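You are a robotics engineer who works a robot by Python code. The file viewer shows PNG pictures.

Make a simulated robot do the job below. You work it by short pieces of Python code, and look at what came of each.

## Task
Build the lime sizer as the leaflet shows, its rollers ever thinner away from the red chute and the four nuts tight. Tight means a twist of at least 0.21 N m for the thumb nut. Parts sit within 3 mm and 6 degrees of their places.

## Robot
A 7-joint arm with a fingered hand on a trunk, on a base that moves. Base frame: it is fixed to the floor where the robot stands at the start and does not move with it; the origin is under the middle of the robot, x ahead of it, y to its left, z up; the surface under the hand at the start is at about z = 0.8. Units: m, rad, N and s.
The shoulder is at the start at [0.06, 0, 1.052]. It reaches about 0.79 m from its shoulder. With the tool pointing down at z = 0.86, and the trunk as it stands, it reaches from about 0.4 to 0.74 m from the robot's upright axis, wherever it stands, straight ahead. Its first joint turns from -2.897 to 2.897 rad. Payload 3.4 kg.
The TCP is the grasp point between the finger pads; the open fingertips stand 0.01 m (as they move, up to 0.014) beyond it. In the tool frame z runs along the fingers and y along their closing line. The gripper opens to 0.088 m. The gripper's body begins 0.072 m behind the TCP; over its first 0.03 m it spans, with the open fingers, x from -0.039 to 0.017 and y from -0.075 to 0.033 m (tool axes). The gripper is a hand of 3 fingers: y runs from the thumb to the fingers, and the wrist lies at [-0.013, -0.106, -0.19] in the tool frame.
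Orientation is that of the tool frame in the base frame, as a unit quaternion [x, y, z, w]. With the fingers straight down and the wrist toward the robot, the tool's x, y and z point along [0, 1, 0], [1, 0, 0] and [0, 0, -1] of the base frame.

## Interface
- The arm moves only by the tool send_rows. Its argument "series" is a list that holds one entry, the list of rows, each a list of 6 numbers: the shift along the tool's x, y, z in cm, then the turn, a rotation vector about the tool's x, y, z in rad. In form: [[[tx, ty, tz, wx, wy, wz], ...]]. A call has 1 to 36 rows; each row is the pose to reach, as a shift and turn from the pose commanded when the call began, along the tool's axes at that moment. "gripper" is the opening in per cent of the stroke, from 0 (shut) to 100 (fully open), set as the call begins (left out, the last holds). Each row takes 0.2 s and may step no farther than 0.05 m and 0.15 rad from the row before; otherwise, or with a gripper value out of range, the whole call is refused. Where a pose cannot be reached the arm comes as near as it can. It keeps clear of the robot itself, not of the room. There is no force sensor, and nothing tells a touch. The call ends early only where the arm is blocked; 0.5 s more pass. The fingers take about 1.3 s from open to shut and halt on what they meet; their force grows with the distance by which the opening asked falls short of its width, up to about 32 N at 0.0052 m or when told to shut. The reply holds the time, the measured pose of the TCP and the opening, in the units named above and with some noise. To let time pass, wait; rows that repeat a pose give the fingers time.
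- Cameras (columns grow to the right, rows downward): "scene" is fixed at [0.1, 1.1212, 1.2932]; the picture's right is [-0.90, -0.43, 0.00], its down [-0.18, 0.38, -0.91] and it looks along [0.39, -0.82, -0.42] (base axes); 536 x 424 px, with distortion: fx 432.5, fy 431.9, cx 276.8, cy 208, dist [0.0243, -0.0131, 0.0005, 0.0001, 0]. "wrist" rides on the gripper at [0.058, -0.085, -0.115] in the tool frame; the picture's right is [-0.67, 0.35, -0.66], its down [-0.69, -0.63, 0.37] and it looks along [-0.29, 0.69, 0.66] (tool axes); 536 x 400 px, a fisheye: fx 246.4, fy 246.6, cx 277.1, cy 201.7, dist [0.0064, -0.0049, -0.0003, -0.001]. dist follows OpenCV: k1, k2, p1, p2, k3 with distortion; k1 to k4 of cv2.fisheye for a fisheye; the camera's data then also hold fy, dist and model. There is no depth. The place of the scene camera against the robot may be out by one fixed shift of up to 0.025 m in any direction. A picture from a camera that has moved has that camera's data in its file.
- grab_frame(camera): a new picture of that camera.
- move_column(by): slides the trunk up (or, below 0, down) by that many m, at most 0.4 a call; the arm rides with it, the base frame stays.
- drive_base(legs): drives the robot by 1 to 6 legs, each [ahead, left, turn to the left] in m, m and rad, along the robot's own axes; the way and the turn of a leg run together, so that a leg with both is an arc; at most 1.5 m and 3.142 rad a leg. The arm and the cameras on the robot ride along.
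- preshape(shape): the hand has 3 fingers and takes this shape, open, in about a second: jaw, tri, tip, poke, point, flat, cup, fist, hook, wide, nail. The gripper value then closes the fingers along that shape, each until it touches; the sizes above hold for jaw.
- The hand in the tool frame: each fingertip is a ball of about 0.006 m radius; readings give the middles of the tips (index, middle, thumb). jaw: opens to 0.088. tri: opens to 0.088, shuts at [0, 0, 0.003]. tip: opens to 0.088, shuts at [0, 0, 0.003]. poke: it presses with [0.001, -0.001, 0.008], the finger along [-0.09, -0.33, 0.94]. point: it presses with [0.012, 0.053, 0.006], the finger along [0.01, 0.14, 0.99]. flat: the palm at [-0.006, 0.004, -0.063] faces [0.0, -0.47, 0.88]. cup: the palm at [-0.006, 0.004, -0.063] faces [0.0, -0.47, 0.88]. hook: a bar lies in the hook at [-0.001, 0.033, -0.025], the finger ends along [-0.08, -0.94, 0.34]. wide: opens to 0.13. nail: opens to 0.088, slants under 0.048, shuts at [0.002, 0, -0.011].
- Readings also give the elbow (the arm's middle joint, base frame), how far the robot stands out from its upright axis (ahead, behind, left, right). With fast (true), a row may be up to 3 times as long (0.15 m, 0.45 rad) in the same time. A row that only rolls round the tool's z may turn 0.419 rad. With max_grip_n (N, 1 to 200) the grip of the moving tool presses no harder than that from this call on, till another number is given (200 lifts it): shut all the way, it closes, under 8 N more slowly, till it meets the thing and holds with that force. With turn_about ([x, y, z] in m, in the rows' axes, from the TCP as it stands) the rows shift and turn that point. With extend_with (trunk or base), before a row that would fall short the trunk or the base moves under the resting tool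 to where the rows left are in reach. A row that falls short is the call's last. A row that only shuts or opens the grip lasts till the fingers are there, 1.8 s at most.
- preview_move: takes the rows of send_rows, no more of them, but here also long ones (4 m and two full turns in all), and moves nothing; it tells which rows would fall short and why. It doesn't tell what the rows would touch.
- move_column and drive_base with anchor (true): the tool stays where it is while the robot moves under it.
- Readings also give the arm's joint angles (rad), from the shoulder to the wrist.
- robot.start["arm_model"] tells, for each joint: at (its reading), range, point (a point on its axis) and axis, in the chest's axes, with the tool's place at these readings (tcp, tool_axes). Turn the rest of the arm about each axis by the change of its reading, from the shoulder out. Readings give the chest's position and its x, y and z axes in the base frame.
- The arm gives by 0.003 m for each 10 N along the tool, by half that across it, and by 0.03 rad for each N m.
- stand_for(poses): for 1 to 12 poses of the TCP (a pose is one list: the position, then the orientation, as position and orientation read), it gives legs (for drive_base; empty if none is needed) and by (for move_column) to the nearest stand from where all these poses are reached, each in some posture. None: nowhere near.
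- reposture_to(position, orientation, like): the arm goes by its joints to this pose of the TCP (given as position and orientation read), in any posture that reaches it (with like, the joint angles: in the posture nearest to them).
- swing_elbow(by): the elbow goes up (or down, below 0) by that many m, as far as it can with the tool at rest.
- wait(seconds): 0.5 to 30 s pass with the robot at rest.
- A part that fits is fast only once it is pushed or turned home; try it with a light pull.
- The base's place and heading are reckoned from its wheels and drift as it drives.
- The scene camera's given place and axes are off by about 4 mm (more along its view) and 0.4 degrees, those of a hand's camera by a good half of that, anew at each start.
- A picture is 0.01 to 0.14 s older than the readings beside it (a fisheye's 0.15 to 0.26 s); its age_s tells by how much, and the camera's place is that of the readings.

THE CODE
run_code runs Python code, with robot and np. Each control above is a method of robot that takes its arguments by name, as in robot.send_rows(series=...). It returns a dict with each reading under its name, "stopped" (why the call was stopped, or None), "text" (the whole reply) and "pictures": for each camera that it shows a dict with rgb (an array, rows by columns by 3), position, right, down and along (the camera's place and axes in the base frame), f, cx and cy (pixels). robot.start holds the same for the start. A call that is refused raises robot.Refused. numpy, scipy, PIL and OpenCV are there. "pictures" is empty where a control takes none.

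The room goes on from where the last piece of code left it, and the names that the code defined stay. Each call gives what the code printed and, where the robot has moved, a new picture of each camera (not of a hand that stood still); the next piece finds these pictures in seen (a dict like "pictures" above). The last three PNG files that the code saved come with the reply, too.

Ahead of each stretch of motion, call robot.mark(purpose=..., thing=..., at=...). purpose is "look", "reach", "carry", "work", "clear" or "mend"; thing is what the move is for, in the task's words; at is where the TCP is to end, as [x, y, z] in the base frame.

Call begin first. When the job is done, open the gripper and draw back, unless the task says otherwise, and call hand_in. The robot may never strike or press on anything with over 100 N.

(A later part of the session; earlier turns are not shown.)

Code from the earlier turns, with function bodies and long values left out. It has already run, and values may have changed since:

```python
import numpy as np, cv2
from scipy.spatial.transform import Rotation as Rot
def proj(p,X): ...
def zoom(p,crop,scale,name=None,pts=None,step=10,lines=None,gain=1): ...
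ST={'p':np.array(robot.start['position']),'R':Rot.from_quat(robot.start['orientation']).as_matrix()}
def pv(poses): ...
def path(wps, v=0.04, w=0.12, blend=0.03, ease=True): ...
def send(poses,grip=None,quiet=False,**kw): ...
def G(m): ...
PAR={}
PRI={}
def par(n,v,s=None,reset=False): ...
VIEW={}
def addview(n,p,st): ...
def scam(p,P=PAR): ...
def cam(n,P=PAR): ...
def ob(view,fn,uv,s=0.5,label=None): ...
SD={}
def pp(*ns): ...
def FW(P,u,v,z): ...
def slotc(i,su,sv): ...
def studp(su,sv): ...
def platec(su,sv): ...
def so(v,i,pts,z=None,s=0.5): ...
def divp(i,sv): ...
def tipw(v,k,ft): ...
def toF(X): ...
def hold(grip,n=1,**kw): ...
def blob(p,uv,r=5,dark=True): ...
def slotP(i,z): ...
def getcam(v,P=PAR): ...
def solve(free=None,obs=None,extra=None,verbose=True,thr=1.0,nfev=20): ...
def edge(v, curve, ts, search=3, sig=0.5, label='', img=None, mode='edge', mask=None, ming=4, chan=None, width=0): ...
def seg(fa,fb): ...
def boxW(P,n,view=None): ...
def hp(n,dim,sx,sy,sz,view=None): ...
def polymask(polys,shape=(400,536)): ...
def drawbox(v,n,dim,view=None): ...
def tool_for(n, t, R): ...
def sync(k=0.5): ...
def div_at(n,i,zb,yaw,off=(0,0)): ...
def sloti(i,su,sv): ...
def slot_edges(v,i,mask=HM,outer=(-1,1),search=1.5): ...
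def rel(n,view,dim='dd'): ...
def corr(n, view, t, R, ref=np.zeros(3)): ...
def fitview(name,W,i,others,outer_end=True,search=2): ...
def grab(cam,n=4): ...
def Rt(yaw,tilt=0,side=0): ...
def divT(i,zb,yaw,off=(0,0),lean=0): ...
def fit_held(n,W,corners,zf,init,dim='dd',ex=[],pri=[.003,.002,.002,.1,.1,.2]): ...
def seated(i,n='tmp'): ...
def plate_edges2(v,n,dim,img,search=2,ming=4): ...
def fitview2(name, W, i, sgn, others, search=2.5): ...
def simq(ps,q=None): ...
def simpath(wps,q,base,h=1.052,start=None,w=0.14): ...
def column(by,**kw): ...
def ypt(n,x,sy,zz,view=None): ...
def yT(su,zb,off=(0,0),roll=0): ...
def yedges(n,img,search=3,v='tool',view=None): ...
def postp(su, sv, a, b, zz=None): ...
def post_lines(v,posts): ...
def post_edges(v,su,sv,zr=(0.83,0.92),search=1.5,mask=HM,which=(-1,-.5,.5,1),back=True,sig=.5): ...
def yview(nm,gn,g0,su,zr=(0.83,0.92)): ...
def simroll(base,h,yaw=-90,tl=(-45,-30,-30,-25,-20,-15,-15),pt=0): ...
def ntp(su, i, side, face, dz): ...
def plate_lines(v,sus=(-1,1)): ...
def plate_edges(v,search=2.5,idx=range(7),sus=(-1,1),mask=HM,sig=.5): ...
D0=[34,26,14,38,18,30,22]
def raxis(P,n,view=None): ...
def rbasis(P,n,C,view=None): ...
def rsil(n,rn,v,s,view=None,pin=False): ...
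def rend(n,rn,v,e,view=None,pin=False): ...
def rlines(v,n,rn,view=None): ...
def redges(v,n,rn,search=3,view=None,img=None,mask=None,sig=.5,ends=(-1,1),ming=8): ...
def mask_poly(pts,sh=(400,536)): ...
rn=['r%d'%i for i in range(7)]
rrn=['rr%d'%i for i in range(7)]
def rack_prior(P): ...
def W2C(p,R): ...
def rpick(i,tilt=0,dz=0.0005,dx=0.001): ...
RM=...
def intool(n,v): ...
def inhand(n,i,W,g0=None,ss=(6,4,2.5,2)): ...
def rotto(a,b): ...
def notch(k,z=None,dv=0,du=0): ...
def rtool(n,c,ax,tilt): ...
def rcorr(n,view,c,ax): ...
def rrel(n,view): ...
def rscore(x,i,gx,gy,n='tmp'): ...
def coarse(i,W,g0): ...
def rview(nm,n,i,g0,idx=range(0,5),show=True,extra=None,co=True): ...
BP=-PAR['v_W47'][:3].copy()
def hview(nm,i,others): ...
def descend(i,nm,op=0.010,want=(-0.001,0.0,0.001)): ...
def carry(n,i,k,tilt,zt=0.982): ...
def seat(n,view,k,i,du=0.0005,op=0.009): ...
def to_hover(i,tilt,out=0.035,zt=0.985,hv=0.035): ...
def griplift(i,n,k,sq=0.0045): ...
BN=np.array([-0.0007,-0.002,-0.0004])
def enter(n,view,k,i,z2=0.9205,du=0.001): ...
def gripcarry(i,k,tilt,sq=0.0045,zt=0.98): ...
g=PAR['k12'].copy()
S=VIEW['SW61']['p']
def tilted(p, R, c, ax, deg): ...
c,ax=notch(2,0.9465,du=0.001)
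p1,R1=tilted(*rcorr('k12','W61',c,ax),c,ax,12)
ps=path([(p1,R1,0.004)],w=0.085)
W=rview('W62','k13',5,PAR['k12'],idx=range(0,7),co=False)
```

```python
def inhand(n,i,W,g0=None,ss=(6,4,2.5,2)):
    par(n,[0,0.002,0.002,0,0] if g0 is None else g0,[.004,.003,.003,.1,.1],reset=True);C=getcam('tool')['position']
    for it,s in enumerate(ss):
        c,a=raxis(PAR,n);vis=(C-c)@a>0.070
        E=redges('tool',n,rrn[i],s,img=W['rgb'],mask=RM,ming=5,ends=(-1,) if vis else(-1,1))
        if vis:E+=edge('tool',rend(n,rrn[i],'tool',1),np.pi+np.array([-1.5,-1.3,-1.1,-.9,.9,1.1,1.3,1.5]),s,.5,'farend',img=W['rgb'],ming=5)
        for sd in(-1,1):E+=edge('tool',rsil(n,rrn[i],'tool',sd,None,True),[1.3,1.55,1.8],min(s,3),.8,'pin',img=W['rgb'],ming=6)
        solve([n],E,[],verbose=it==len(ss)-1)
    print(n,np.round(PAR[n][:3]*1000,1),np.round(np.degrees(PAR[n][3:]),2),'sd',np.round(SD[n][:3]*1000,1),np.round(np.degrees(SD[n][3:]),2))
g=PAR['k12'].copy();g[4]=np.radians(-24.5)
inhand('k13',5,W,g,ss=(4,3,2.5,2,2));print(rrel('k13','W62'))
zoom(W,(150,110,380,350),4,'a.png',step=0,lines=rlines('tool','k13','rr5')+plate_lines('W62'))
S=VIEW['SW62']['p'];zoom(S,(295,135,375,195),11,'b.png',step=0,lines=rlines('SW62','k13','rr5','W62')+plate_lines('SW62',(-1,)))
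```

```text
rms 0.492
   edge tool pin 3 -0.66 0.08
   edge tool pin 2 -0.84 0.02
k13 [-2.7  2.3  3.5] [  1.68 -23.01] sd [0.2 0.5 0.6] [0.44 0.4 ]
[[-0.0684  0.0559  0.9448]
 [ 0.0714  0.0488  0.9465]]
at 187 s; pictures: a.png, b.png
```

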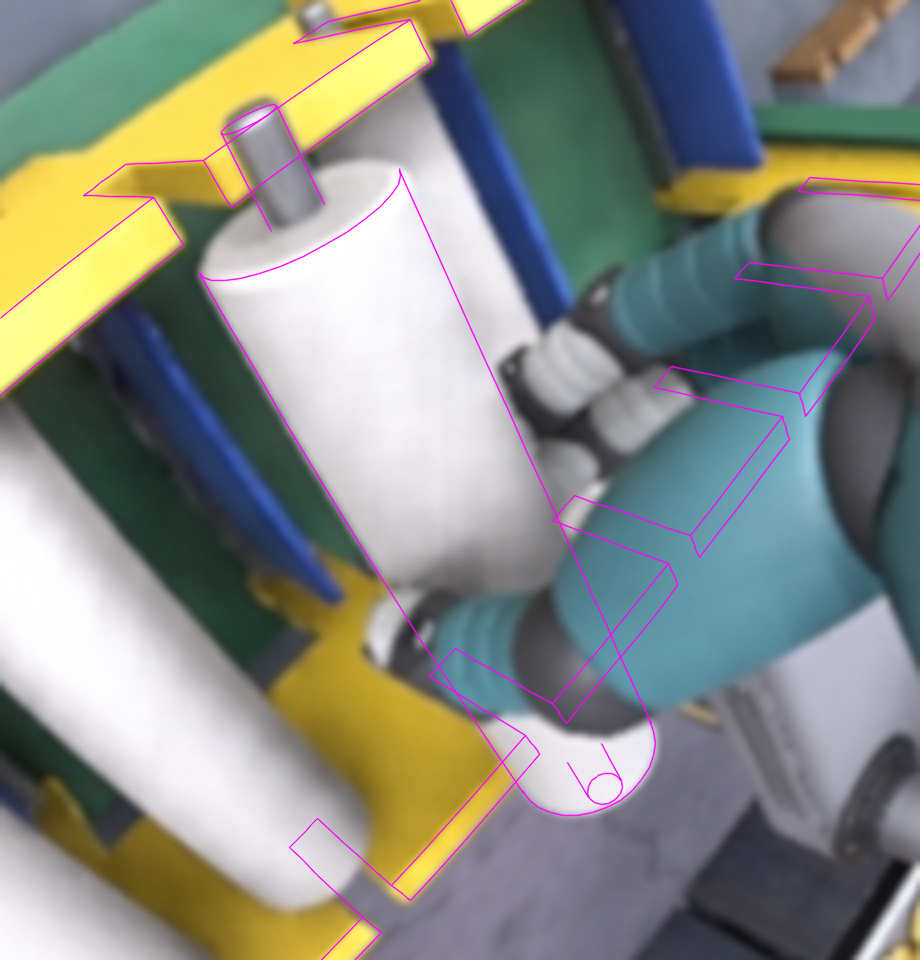

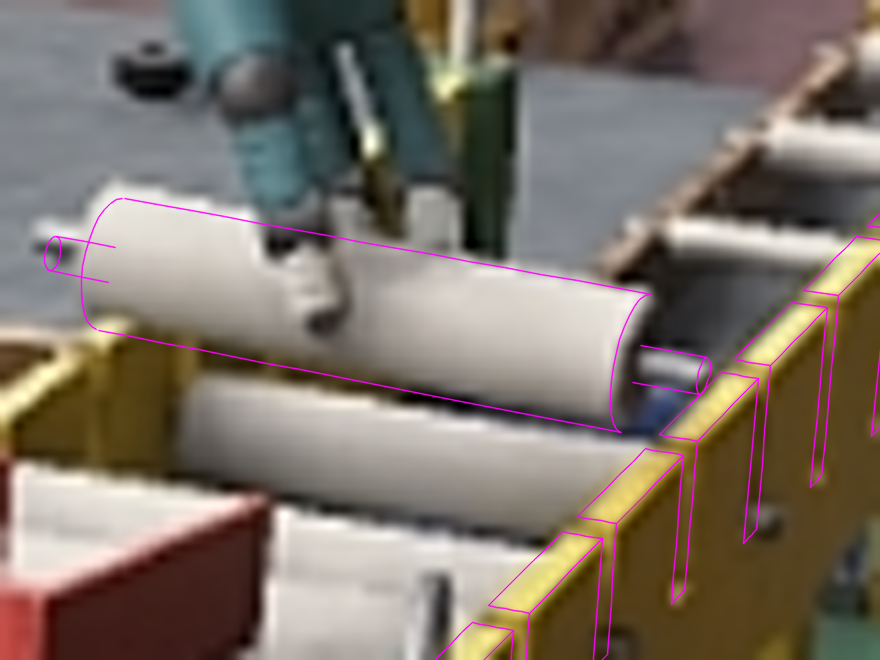

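```python
def joint(n,i,nm,ss=(3,2,1.5)):
    W=VIEW[nm]['p'];C=getcam('tool')['position'];PRI[n]=(np.r_[PAR[n][0],0,0.0015,PAR[n][3:]],np.array([.004,.001,.002,.1,.1]))
    for it,s in enumerate(ss):
        c,a=raxis(PAR,n);vis=(C-c)@a>0.070
        E=redges('tool',n,rrn[i],s,img=W['rgb'],mask=RM,ming=5,ends=(-1,) if vis else(-1,1))
        if vis:E+=edge('tool',rend(n,rrn[i],'tool',1),np.pi+np.array([-1.5,-1.3,-1.1,-.9,.9,1.1,1.3,1.5]),s,.5,'farend',img=W['rgb'],ming=5)
        for sd in(-1,1):E+=edge('tool',rsil(n,rrn[i],'tool',sd,None,True),[1.3,1.55,1.8],min(s,3),.8,'pin',img=W['rgb'],ming=6)
        for sd in(-1,1):E+=edge('S'+nm,rsil(n,rrn[i],'S'+nm,sd,nm),[-.9,-.8,-.7,-.6,-.5,.5,.6,.7,.8,.9],min(s,2),.25,'Ssil',ming=8)
        solve([n],E,[],verbose=it==len(ss)-1)
    print(n,np.round(PAR[n][:3]*1000,1),np.round(np.degrees(PAR[n][3:]),2));print(rrel(n,nm))
joint('k13',5,'W62')
zoom(W,(150,110,380,350),4,'a.png',step=0,lines=rlines('tool','k13','rr5'))
zoom(S,(295,135,375,195),11,'b.png',step=0,lines=rlines('SW62','k13','rr5','W62'))
```

```text
rms 0.473
k13 [-2.6  0.7  1.6] [  0.04 -24.72]
[[-0.0676  0.0558  0.9444]
 [ 0.0722  0.0506  0.9513]]
at 187 s; pictures: a.png, b.png
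```

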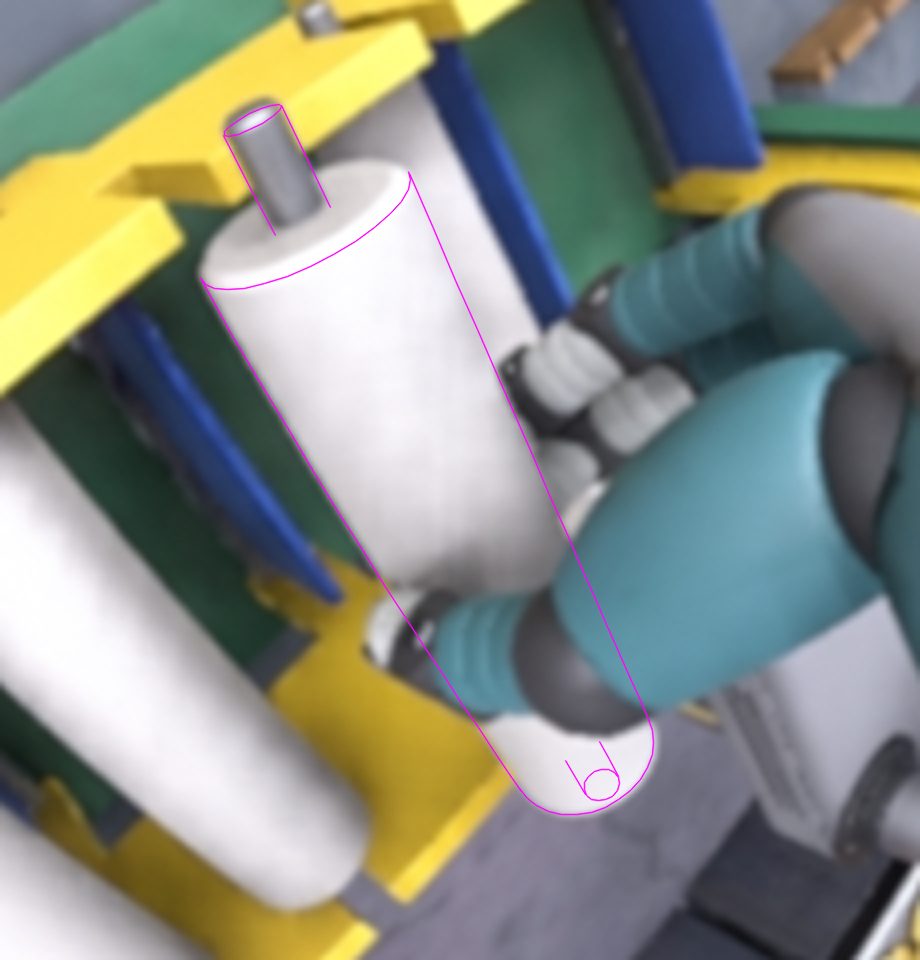

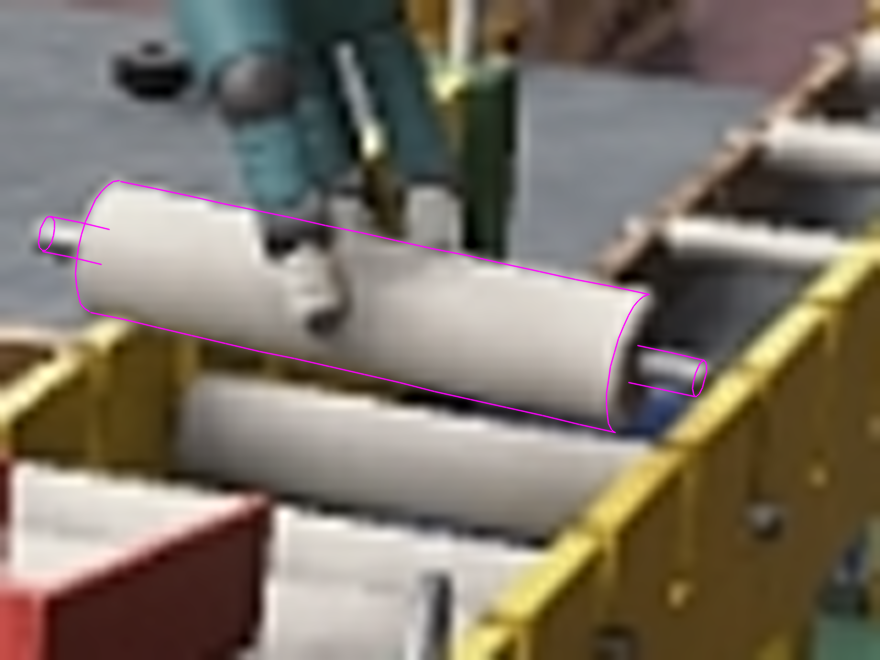

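```python
c,ax=notch(2,0.9455,du=0.0008);p1,R1=tilted(*rcorr('k13','W62',c,ax),c,ax,6)
ps=path([(p1,R1,0.004),(p1-[0,0,0.027],R1,0.007)],w=0.07);o=simq(ps);t=pv(ps);print(t[:100])
if t.startswith('every'):
    send(ps)
    W=rview('W63','k14',5,PAR['k13'],idx=range(0,7),co=False)
```

```text
sim: q end [ 2.03 -1.1   2.05  0.95  0.84  1.89  1.66] max err 0.0001 elbow end [0.195 0.066 1.127] min elbow z 1.127 max step 0.06
every row is in reach
fingertips at the last pose, as now bent (base frame): [[0.417, 0.163, 0.905],
t 189.0 stopped None pos [0.4131, 0.1774, 0.9176] cmd [0.4141 0.1772 0.9186] dp mm [-1.   0.2 -1. ] drot deg [-0.17  0.26 -0.12] gap 0.0274 
 q [2.028, -1.101, 2.047, 0.951, 0.843, 1.899, 1.656] base [0.0002, -0.1331, 0.0] chest [0.002, -0.1356, 1.0224]
rms 0.666
k14 [-3.4 -0.3  0.2] [ -1.99 -26.92] sd [0.3 0.4 0.5] [0.39 0.38]
rms 0.544
   edge W63 lip-1 0 -1 1 -1.64 0.0
   edge W63 lip-1 1 -1 1 -1.74 0.0
[ 0.0016  0.0018 -0.0002  0.0014 -0.005  -0.0021] [0.0001 0.0001 0.0001 0.0015 0.0015 0.0007]
[[-0.0704  0.0532  0.9169]
 [ 0.0695  0.0553  0.9231]] [[0.005, 0.0183, 0.0034], [-0.0086, 0.0197, 0.0033], [-0.0001, -0.0205, 0.0014]]
at 189 s; pictures: scene, wrist, a.png, b.png
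```

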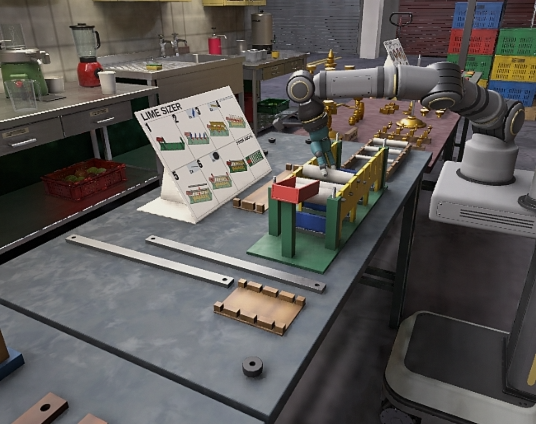

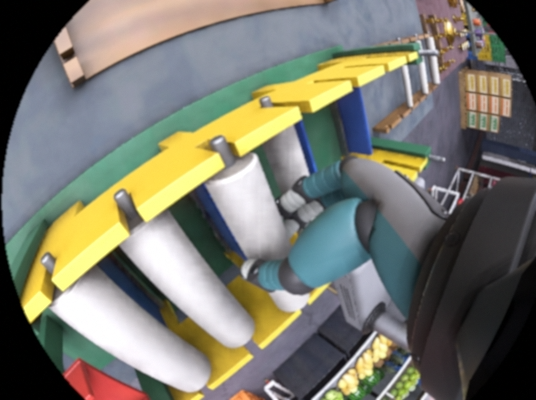

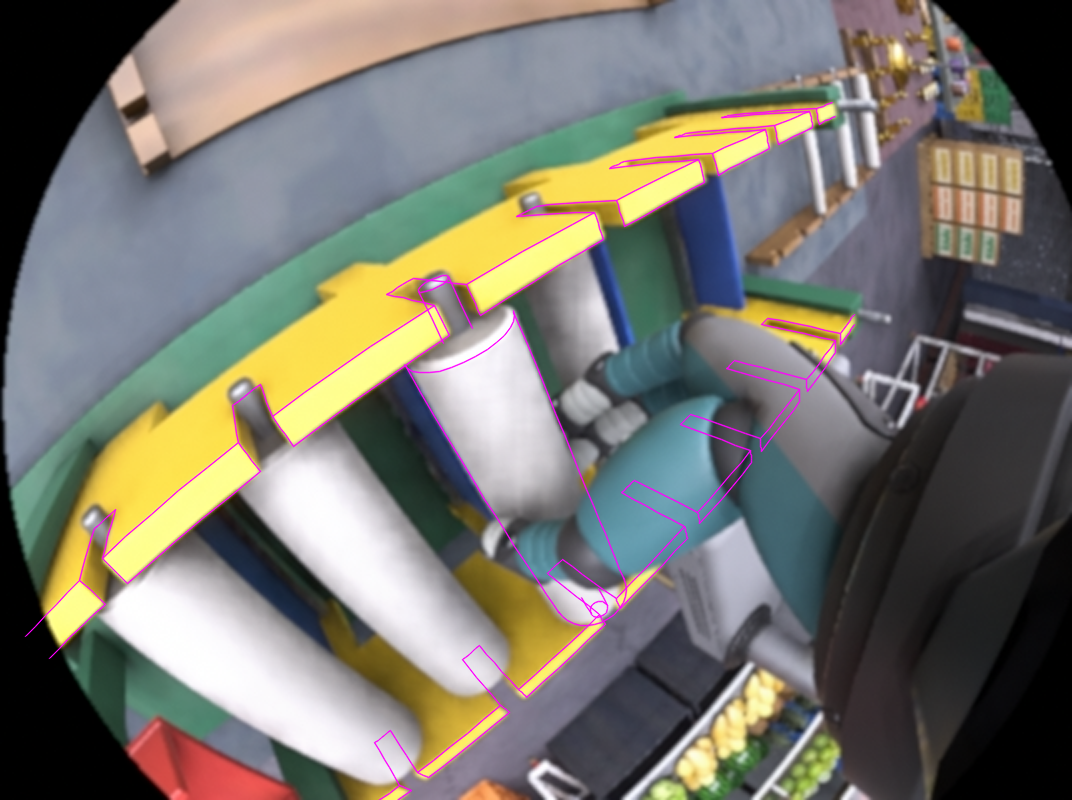

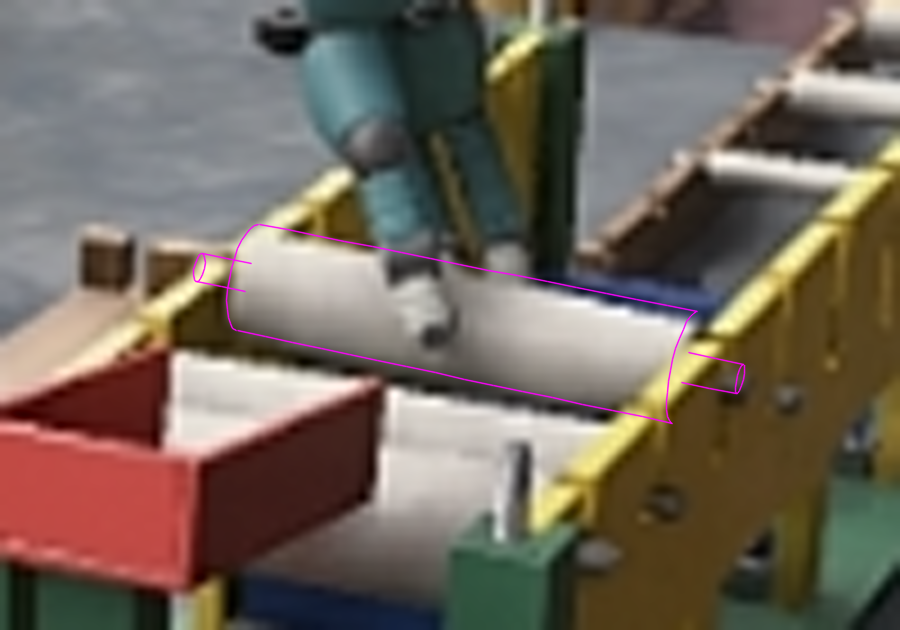

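```python
c,ax=notch(2,0.9195);p1,R1=tilted(ST['p'],ST['R'],c,ax,-9);p1=p1+[0.0008,0,-0.0165]
ps=path([(p1,R1,0.005)],w=0.05);o=simq(ps);t=pv(ps);print(t)
if t.startswith('every'):
    robot.mark(purpose='carry',thing='30 mm white roller',at=list(map(float,p1)))
    send(ps);robot.mark(purpose='clear',thing='30 mm white roller',at=list(map(float,p1+[0,0,0.05])));hold(G(0.037))
    S=grab('scene',3);zoom(S,(280,150,390,220),9,'b.png',step=0)
```

```text
sim: q end [ 2.08 -1.22  2.05  0.75  0.81  1.99  1.77] max err 0.0001 elbow end [0.211 0.067 1.098] min elbow z 1.098 max step 0.06
every row is in reach
fingertips at the last pose, as now bent (base frame): [[0.417, 0.161, 0.891], [0.404, 0.157, 0.897], [0.414, 0.196, 0.907]]
t 190.6 stopped None pos [0.4154, 0.1766, 0.9003] cmd [0.4149 0.1771 0.9021] dp mm [ 0.5 -0.5 -1.8] drot deg [-0.07 -0.   -0.23] gap 0.0256 
 q [2.091, -1.222, 2.047, 0.737, 0.815, 2.002, 1.768] base [0.0002, -0.1331, 0.0] chest [0.0019, -0.1357, 1.0224]
t 192.0 stopped None pos [0.4149, 0.177, 0.9005] cmd [0.4149 0.1771 0.9021] dp mm [-0.  -0.1 -1.6] drot deg [-0.16 -0.03 -0.1 ] gap 0.036 
 q [2.087, -1.222, 2.046, 0.74, 0.813, 2.0, 1.768] base [0.0003, -0.1331, 0.0] chest [0.002, -0.1353, 1.0224]
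at 192 s; pictures: scene, wrist, b.png
```

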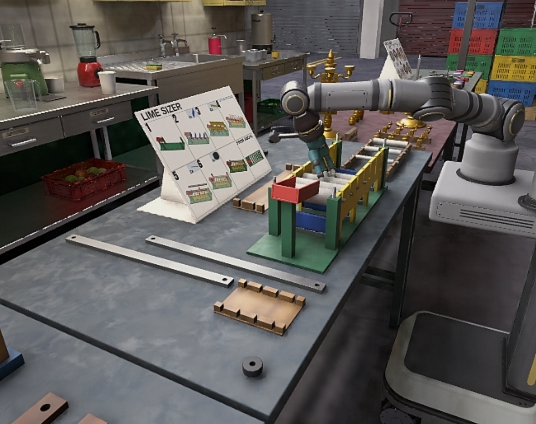

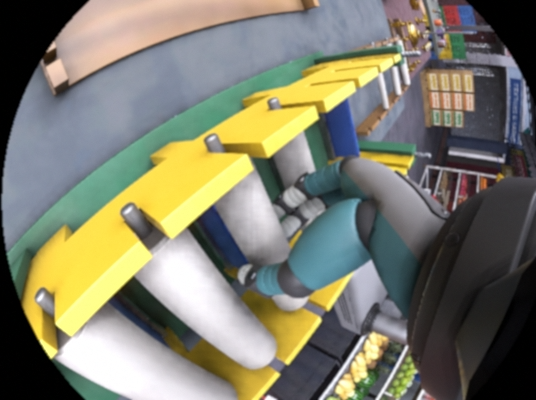

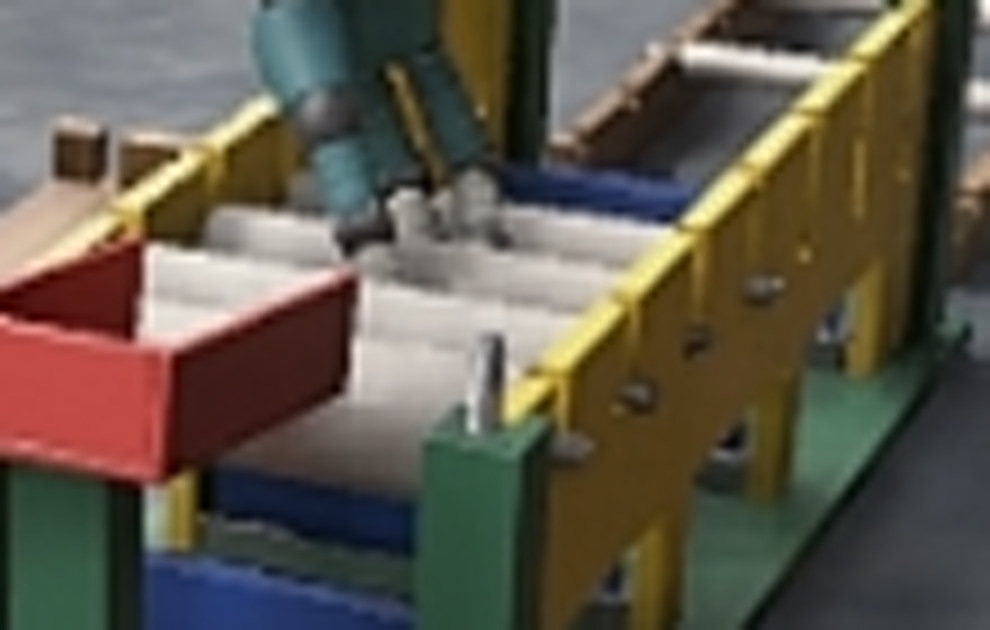

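```python
def to_hover2(i,tilt,zt=0.975,hv=0.03,first=None):
    p0,R0=ST['p'].copy(),ST['R'];p,R=rpick(i,tilt,dz=0.002,dx=-0.0005);p=p+BP
    a=p0-0.03*R0[:,2] if first is None else p0+np.array(first);Rm=Rot.from_rotvec(0.25*Rot.from_matrix(R@R0.T).as_rotvec()).as_matrix()@R0
    b=np.r_[a[0],a[1]-0.02,zt-0.02]
    wps=[(a,R0,0.018),(b,Rm)]
    if b[1]>-0.09:wps.append(((p[0]+0.004,-0.12,zt-0.015),R))
    wps+=[(p-0.075*R[:,2],R),(p-hv*R[:,2],R,0.025)]
    ps=path(wps,v=0.045);ps.append(ps[-1]);return ps
ps=to_hover2(6,10,first=(-0.001,-0.009,0.028));o=simq(ps);t=pv(ps);print(t)
if t.startswith('every'):
    robot.mark(purpose='reach',thing='22 mm white roller',at=[0.394,-0.477,0.828])
    send(ps);W=hview('W64',6,[2,4,6])
```

```text
sim: q end [ 2.77 -0.88  2.01  1.96  0.06  0.33  1.14] max err 0.0001 elbow end [ 0.269 -0.087  1.178] min elbow z 1.102 max step 0.24
every row is in reach
fingertips at the last pose, as now bent (base frame): [[0.397, -0.497, 0.856], [0.382, -0.496, 0.857], [0.393, -0.448, 0.849]]
t 196.4 stopped None pos [0.3911, -0.4729, 0.8575] cmd [ 0.3921 -0.4714  0.8563] dp mm [-1.  -1.5  1.2] drot deg [0.02 0.08 0.1 ] gap 0.0361 
 q [2.766, -0.876, 2.005, 1.955, 0.07, 0.339, 1.129] base [0.0002, -0.1331, 0.0] chest [0.0026, -0.1348, 1.0222]
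rms 0.284
[-0.002   0.0028  0.0042 -0.     -0.0002  0.0008] [ 0.0006 -0.0003  0.034   0.0019 -0.0007]
at 196 s; pictures: scene, wrist, a.png
```

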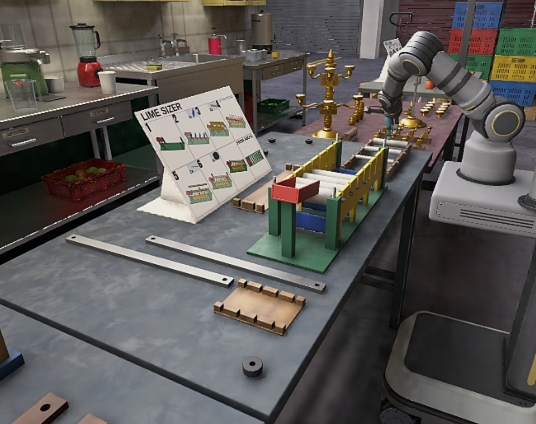

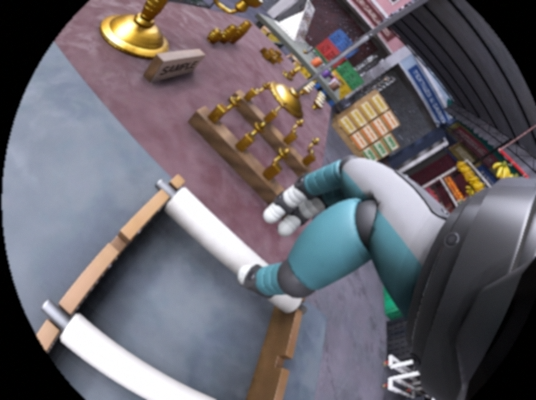

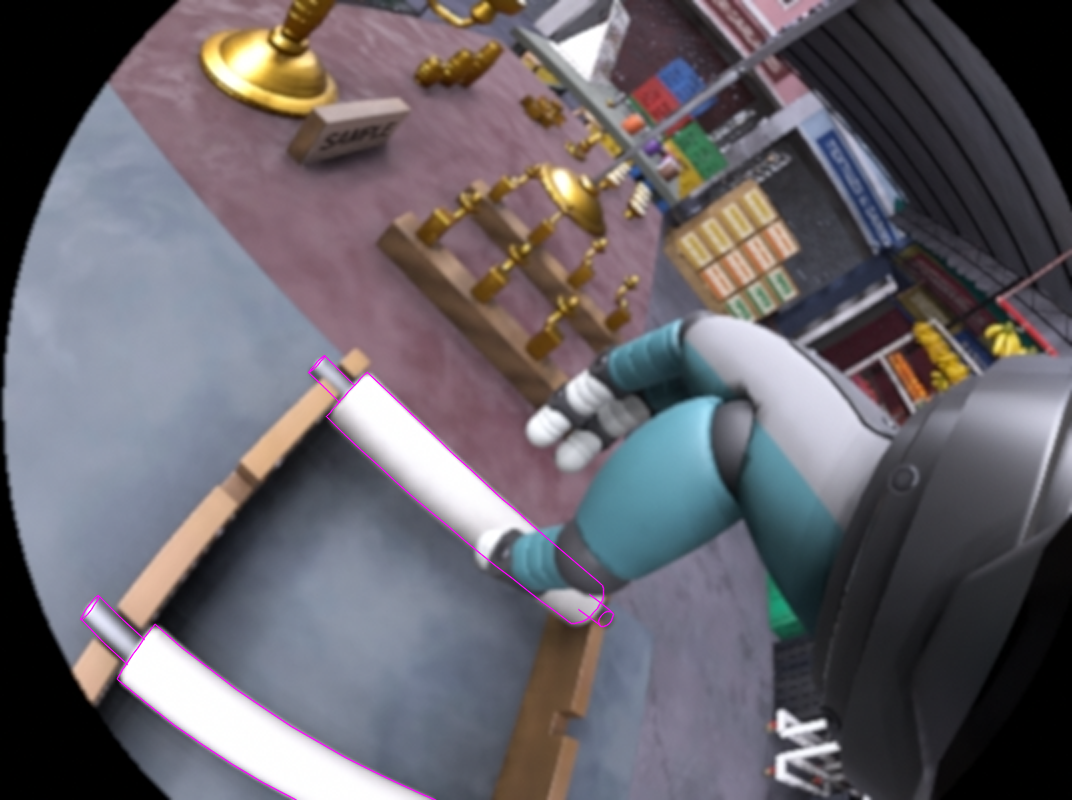

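```python
def descend(i,nm,op=0.010,want=(0.0005,0.0,0.002)):
    x=intool(rn[i],nm)[:3]-np.array(want);R=ST['R'];p=ST['p']+R@x
    ps=path([(p-0.012*R[:,2],R,0.014),(p,R,0.007)]);o=simq(ps);assert max(a[1] for a in o)<0.001
    send(ps,G(D0[i]/1000+op))
PAR['kn']=np.array([0.0003,-0.0003,0.0015,0.01,-0.015])
descend(6,'W64')
gripcarry(6,4,-15,zt=0.985)
W=rview('W65','k15',6,PAR['kn'],idx=range(1,7))
```

```text
sim: q end [ 2.82 -0.95  2.08  1.94  0.1   0.27  1.16] max err 0.0001 elbow end [ 0.284 -0.094  1.159] min elbow z 1.159 max step 0.03
t 197.8 stopped None pos [0.3912, -0.4796, 0.8246] cmd [ 0.392  -0.4767  0.8247] dp mm [-0.8 -2.9 -0.1] drot deg [-0.1  -0.03  0.11] gap 0.0304 
 q [2.829, -0.96, 2.077, 1.932, 0.11, 0.278, 1.15] base [0.0002, -0.1331, 0.0] chest [0.0026, -0.1348, 1.0222]
sim: q end [ 1.58 -0.75  1.86  1.63  0.36  1.43  1.82] max err 0.0001 elbow end [0.098 0.049 1.206] min elbow z 1.161 max step 0.22
t 203.4 stopped None pos [0.4055, 0.0682, 0.9454] cmd [0.4075 0.0687 0.9466] dp mm [-2.  -0.5 -1.2] drot deg [-0.19  0.01 -0.04] gap 0.0163 
 q [1.587, -0.759, 1.855, 1.625, 0.367, 1.431, 1.812] base [0.0002, -0.1331, 0.0] chest [0.0019, -0.1339, 1.0217]
rms 0.388
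k15 [-2.4 -1.7 -6.3] [ -2.   -12.42] sd [0.2 0.5 0.6] [0.43 0.45]
rms 0.707
   edge W65 bot1 2 1 -1.58 0.0
   edge W65 side1 3 1 1 1.76 0.0
   edge W65 bot1 3 1 1.54 0.0
   edge W65 bot1 6 1 -1.61 0.0
[-0.0004  0.0028  0.0001  0.001   0.0036  0.    ] [0.0001 0.0002 0.0002 0.0023 0.0023 0.0007]
[[-0.0717 -0.0539  0.9394]
 [ 0.0654 -0.0544  0.9676]] [[0.0045, 0.0134, 0.0044], [-0.0089, 0.016, 0.003], [-0.0002, -0.0156, 0.0028]]
at 203 s; pictures: scene, wrist, a.png, b.png
```

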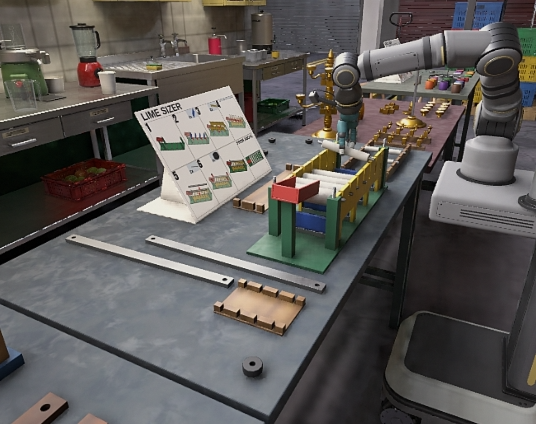

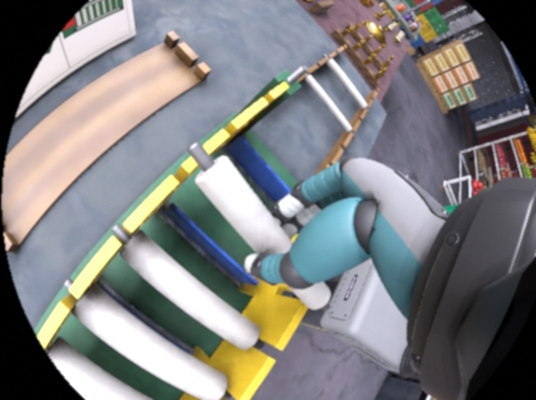

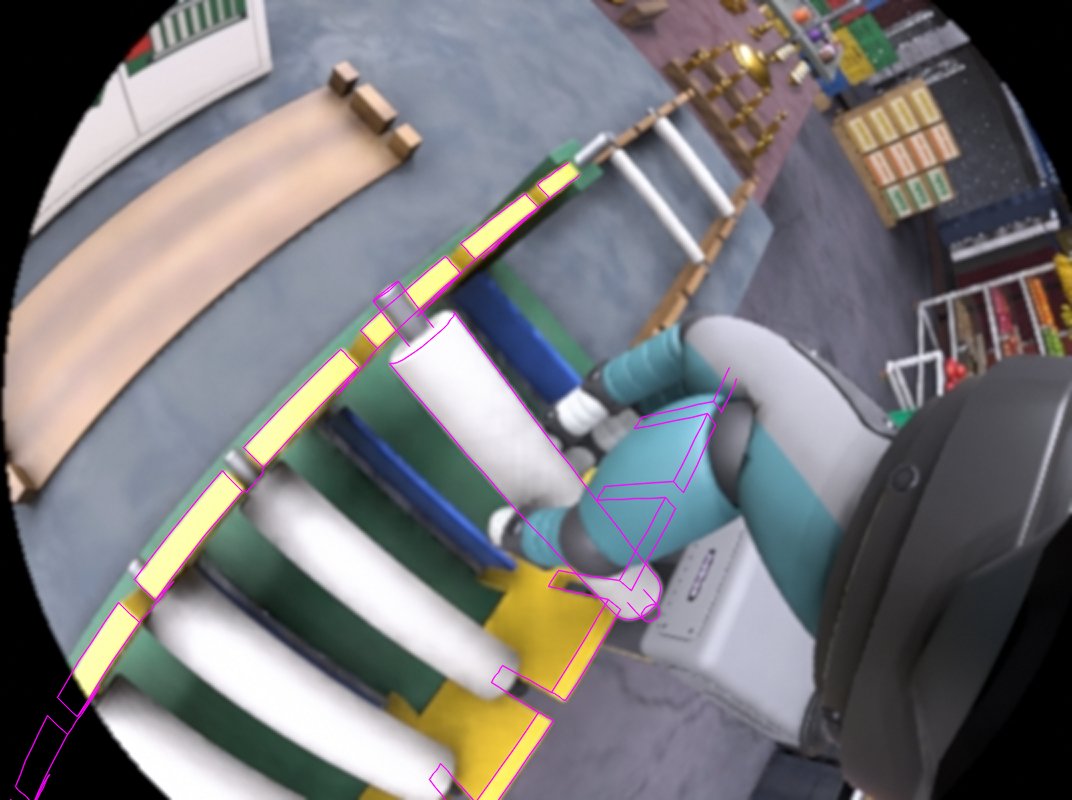

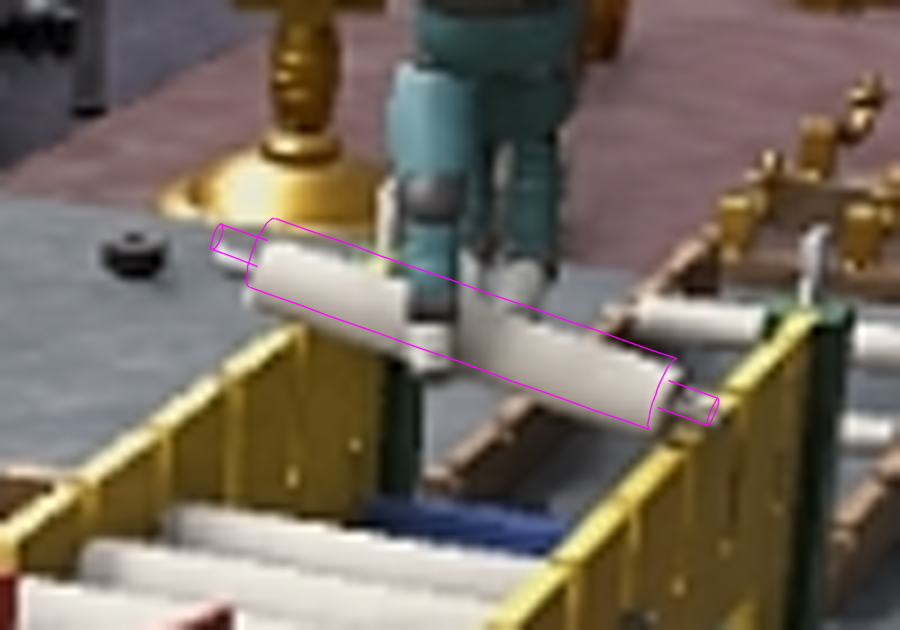

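```python
PAR['rr6'][0]=0.0111
PAR['k15'][1:3]=[0.001,-0.002];PAR['k15'][3]=0.03
joint('k15',6,'W65',ss=(4,3,2,1.5));S=VIEW['SW65']['p']
zoom(W,(150,110,380,350),4,'a.png',step=0,lines=rlines('tool','k15','rr6'))
zoom(S,(310,125,390,185),11,'b.png',step=0,lines=rlines('SW65','k15','rr6','W65'))
zoom(W,(0,0,536,400),2,'c.png',step=0,lines=plate_lines('W65'))
```

```text
rms 0.497
k15 [-2.8  0.9 -3.2] [ -0.46 -10.87]
[[-0.0725 -0.0543  0.938 ]
 [ 0.0654 -0.0573  0.9616]]
at 203 s; pictures: a.png, b.png, c.png
```

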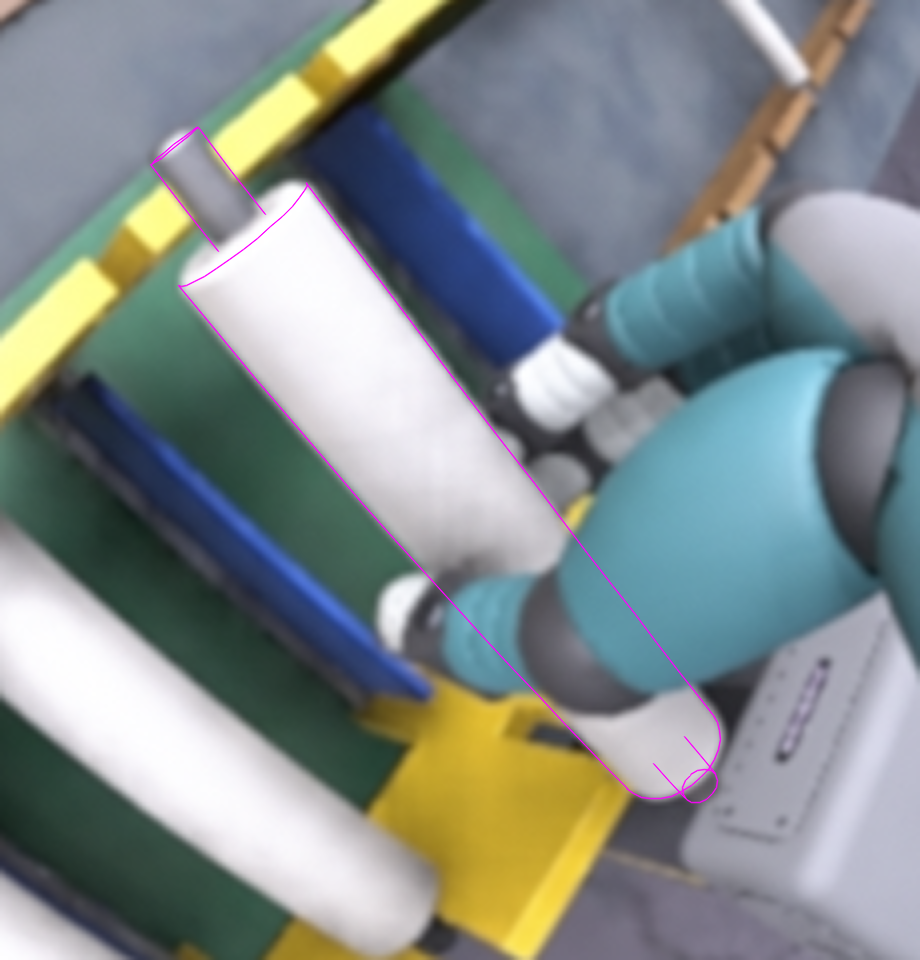

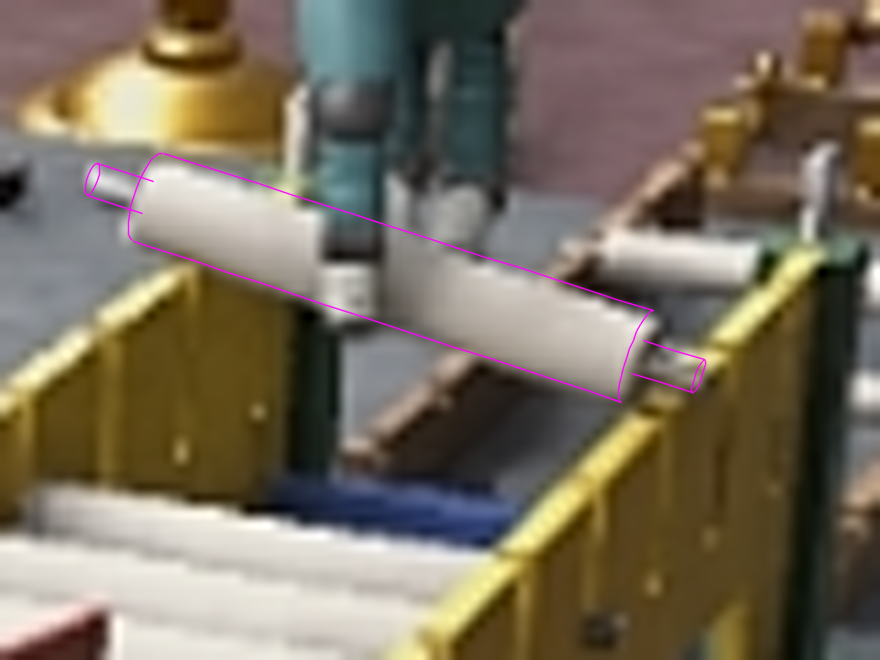

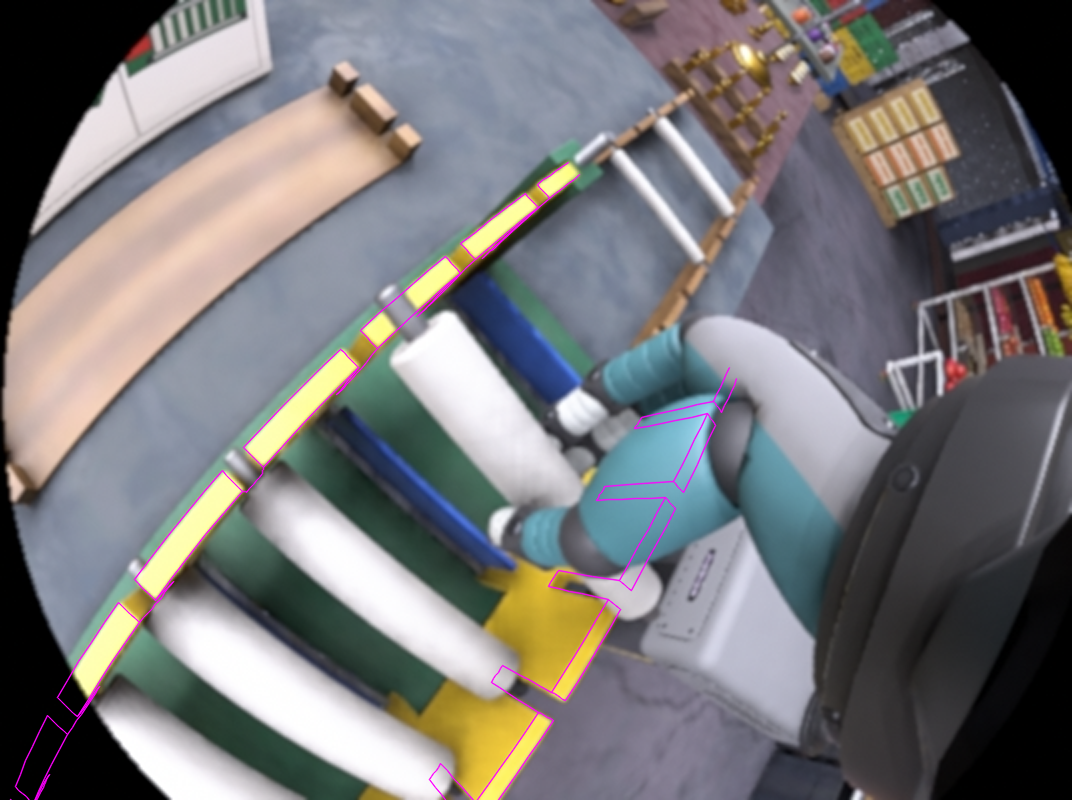

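```python
p1,R1=rcorr('k15','W65',*notch(4,0.9425,du=0.001))
ps=path([(p1,R1,0.004)],w=0.06);ps.append(ps[-1]);simq(ps);send(ps)
def rview2(nm,n,i,g0,idx=range(1,7),ss=(5,4,3,2,1.5)):
    W=grab('wrist',3);addview(nm,W,ST['st']);PRI['v_'+nm]=(np.r_[-BN,0,0,0],np.array([.0015]*3+[.003]*3));PAR['v_'+nm]=PRI['v_'+nm][0].copy()
    S=grab('scene',4);addview('S'+nm,S,2);par(n,g0,[.004,.003,.003,.1,.1],reset=True)
    m=RM.copy().astype(np.uint8);pts=np.vstack(rlines('tool',n,rrn[i]));cv2.fillConvexPoly(m,cv2.convexHull(pts.astype(np.int32)),1);m=cv2.dilate(m,np.ones((13,13),np.uint8)).astype(bool)
    for it,s in enumerate((5,3,2,1.5)):
        E=plate_edges(nm,s,idx=idx,mask=m);solve(['v_'+nm],E,[],verbose=it==3,thr=2.5)
    print(PAR['v_'+nm]);joint(n,i,nm,ss)
    zoom(W,(0,0,536,400),2,'a.png',step=0,lines=plate_lines(nm)+rlines('tool',n,rrn[i]))
    u,v=proj(cam('S'+nm),raxis(PAR,n,nm)[0]).astype(int);zoom(S,(u-50,v-35,u+50,v+35),9,'b.png',step=0,lines=rlines('S'+nm,n,rrn[i],nm))
    return W
W=rview2('W66','k16',6,PAR['k15'])
```

```text
sim: q end [ 1.78 -0.81  1.97  1.47  0.4   1.59  1.7 ] max err 0.0 elbow end [0.134 0.054 1.191] min elbow z 1.191 max step 0.07
t 204.6 stopped None pos [0.4101, 0.0713, 0.9388] cmd [0.4115 0.07   0.9389] dp mm [-1.4  1.3 -0.1] drot deg [ 0.14  0.04 -0.09] gap 0.0163 
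 q [1.777, -0.82, 1.967, 1.466, 0.41, 1.587, 1.702] base [0.0002, -0.1331, 0.0] chest [0.002, -0.1338, 1.0217]
rms 0.505
[-0.0006  0.0027 -0.0003  0.0012 -0.0047 -0.0036]
rms 0.453
k16 [-2.6  0.2 -4.2] [ -1.03 -11.23]
[[-0.0683 -0.0544  0.9416]
 [ 0.0717 -0.0524  0.9441]]
at 205 s; pictures: scene, wrist, a.png, b.png
```

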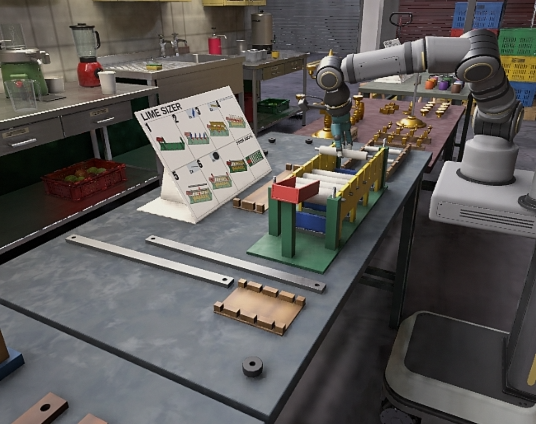

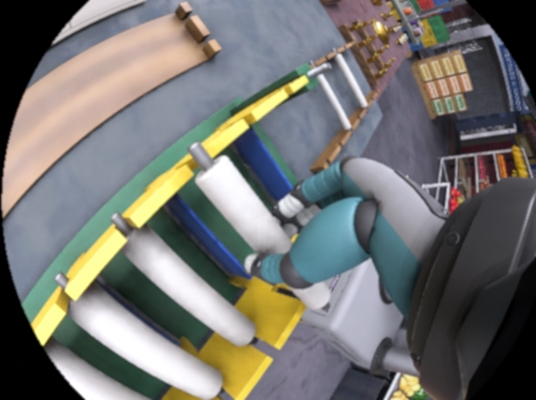

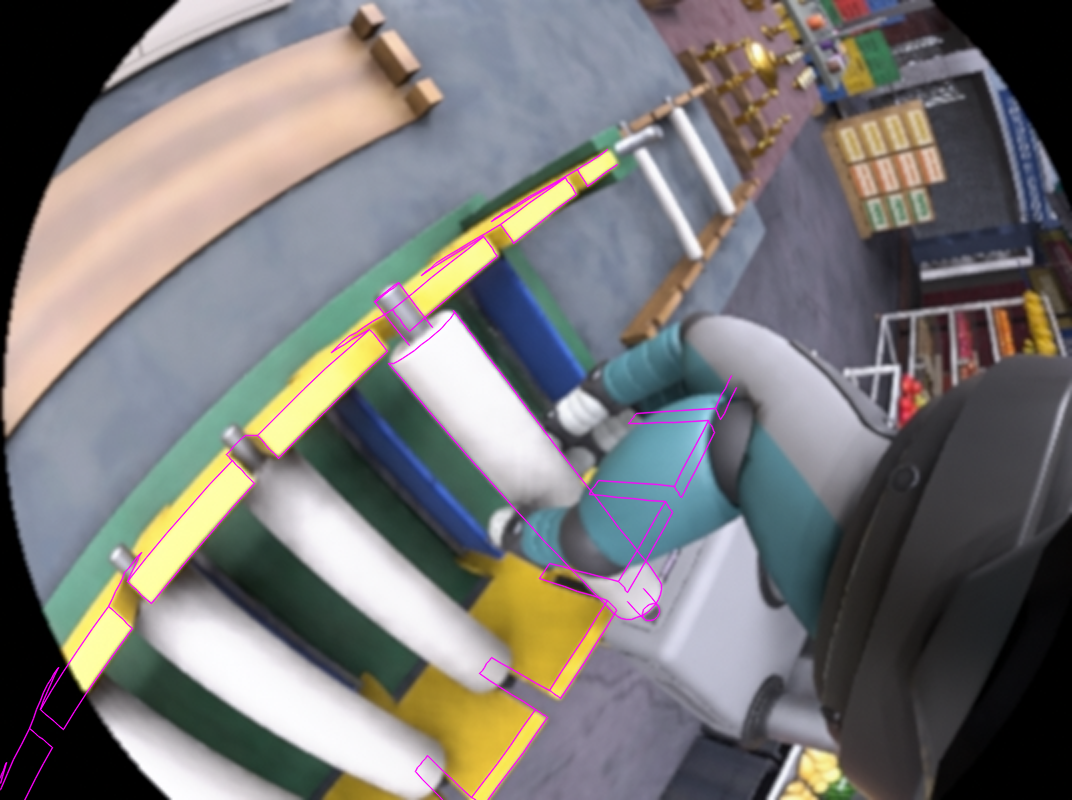

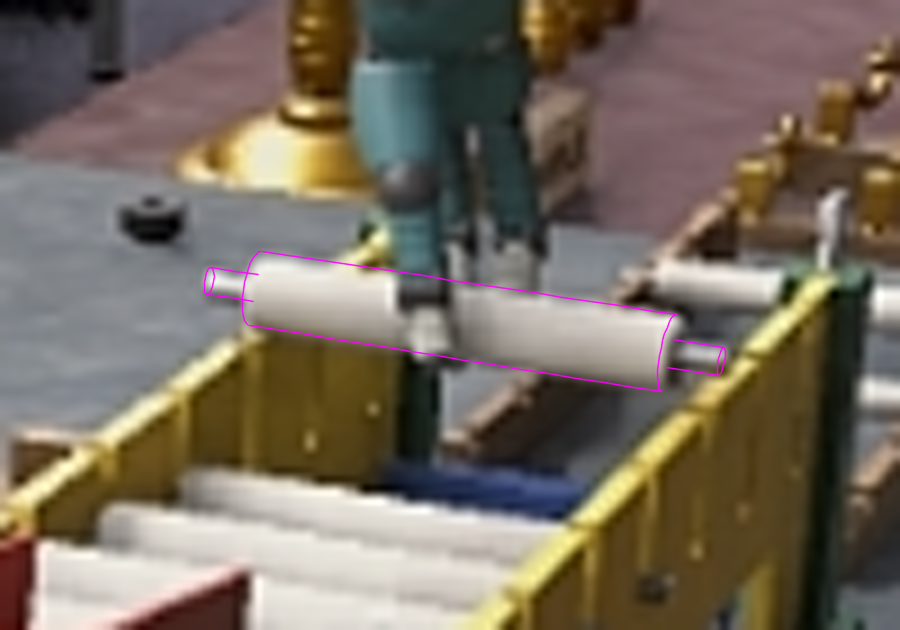

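```python
def enter2(n,view,k,i,z2=0.919,du=0.0011):
    r=D0[i]/2000
    p1,R1=rcorr(n,view,*notch(k,0.9268+r+0.002,du=du));p2,R2=rcorr(n,view,*notch(k,z2,du=du))
    send(path([(p1,R1,0.004),(p2,R2,0.006)],w=0.035))
def inok(n,view,k):
    X=rrel(n,view);return (X[:,2].max()<0.9262) and np.abs(X[:,1]-(3-k)*0.0539).max()<0.003
enter2('k16','W66',4,6)
W=rview2('W67','k17',6,PAR['k16'])
print(inok('k17','W67',4))
```

```text
t 206.7 stopped None pos [0.4106, 0.0686, 0.9159] cmd [0.4108 0.0689 0.9151] dp mm [-0.2 -0.3  0.8] drot deg [-0.03  0.09 -0.1 ] gap 0.0162 
 q [1.81, -0.84, 2.019, 1.487, 0.421, 1.55, 1.71] base [0.0002, -0.1331, 0.0] chest [0.002, -0.1338, 1.0218]
rms 0.431
[ 0.0011  0.0022  0.0003  0.002  -0.0052 -0.0033]
rms 0.579
   edge SW67 Ssil 7 -0.66 0.58
k17 [-3.1 -0.2 -9.6] [ -7.5 -14.6]
[[-0.0677 -0.0623  0.9195]
 [ 0.0712 -0.0491  0.9313]]
False
at 207 s; pictures: scene, wrist, a.png, b.png
```

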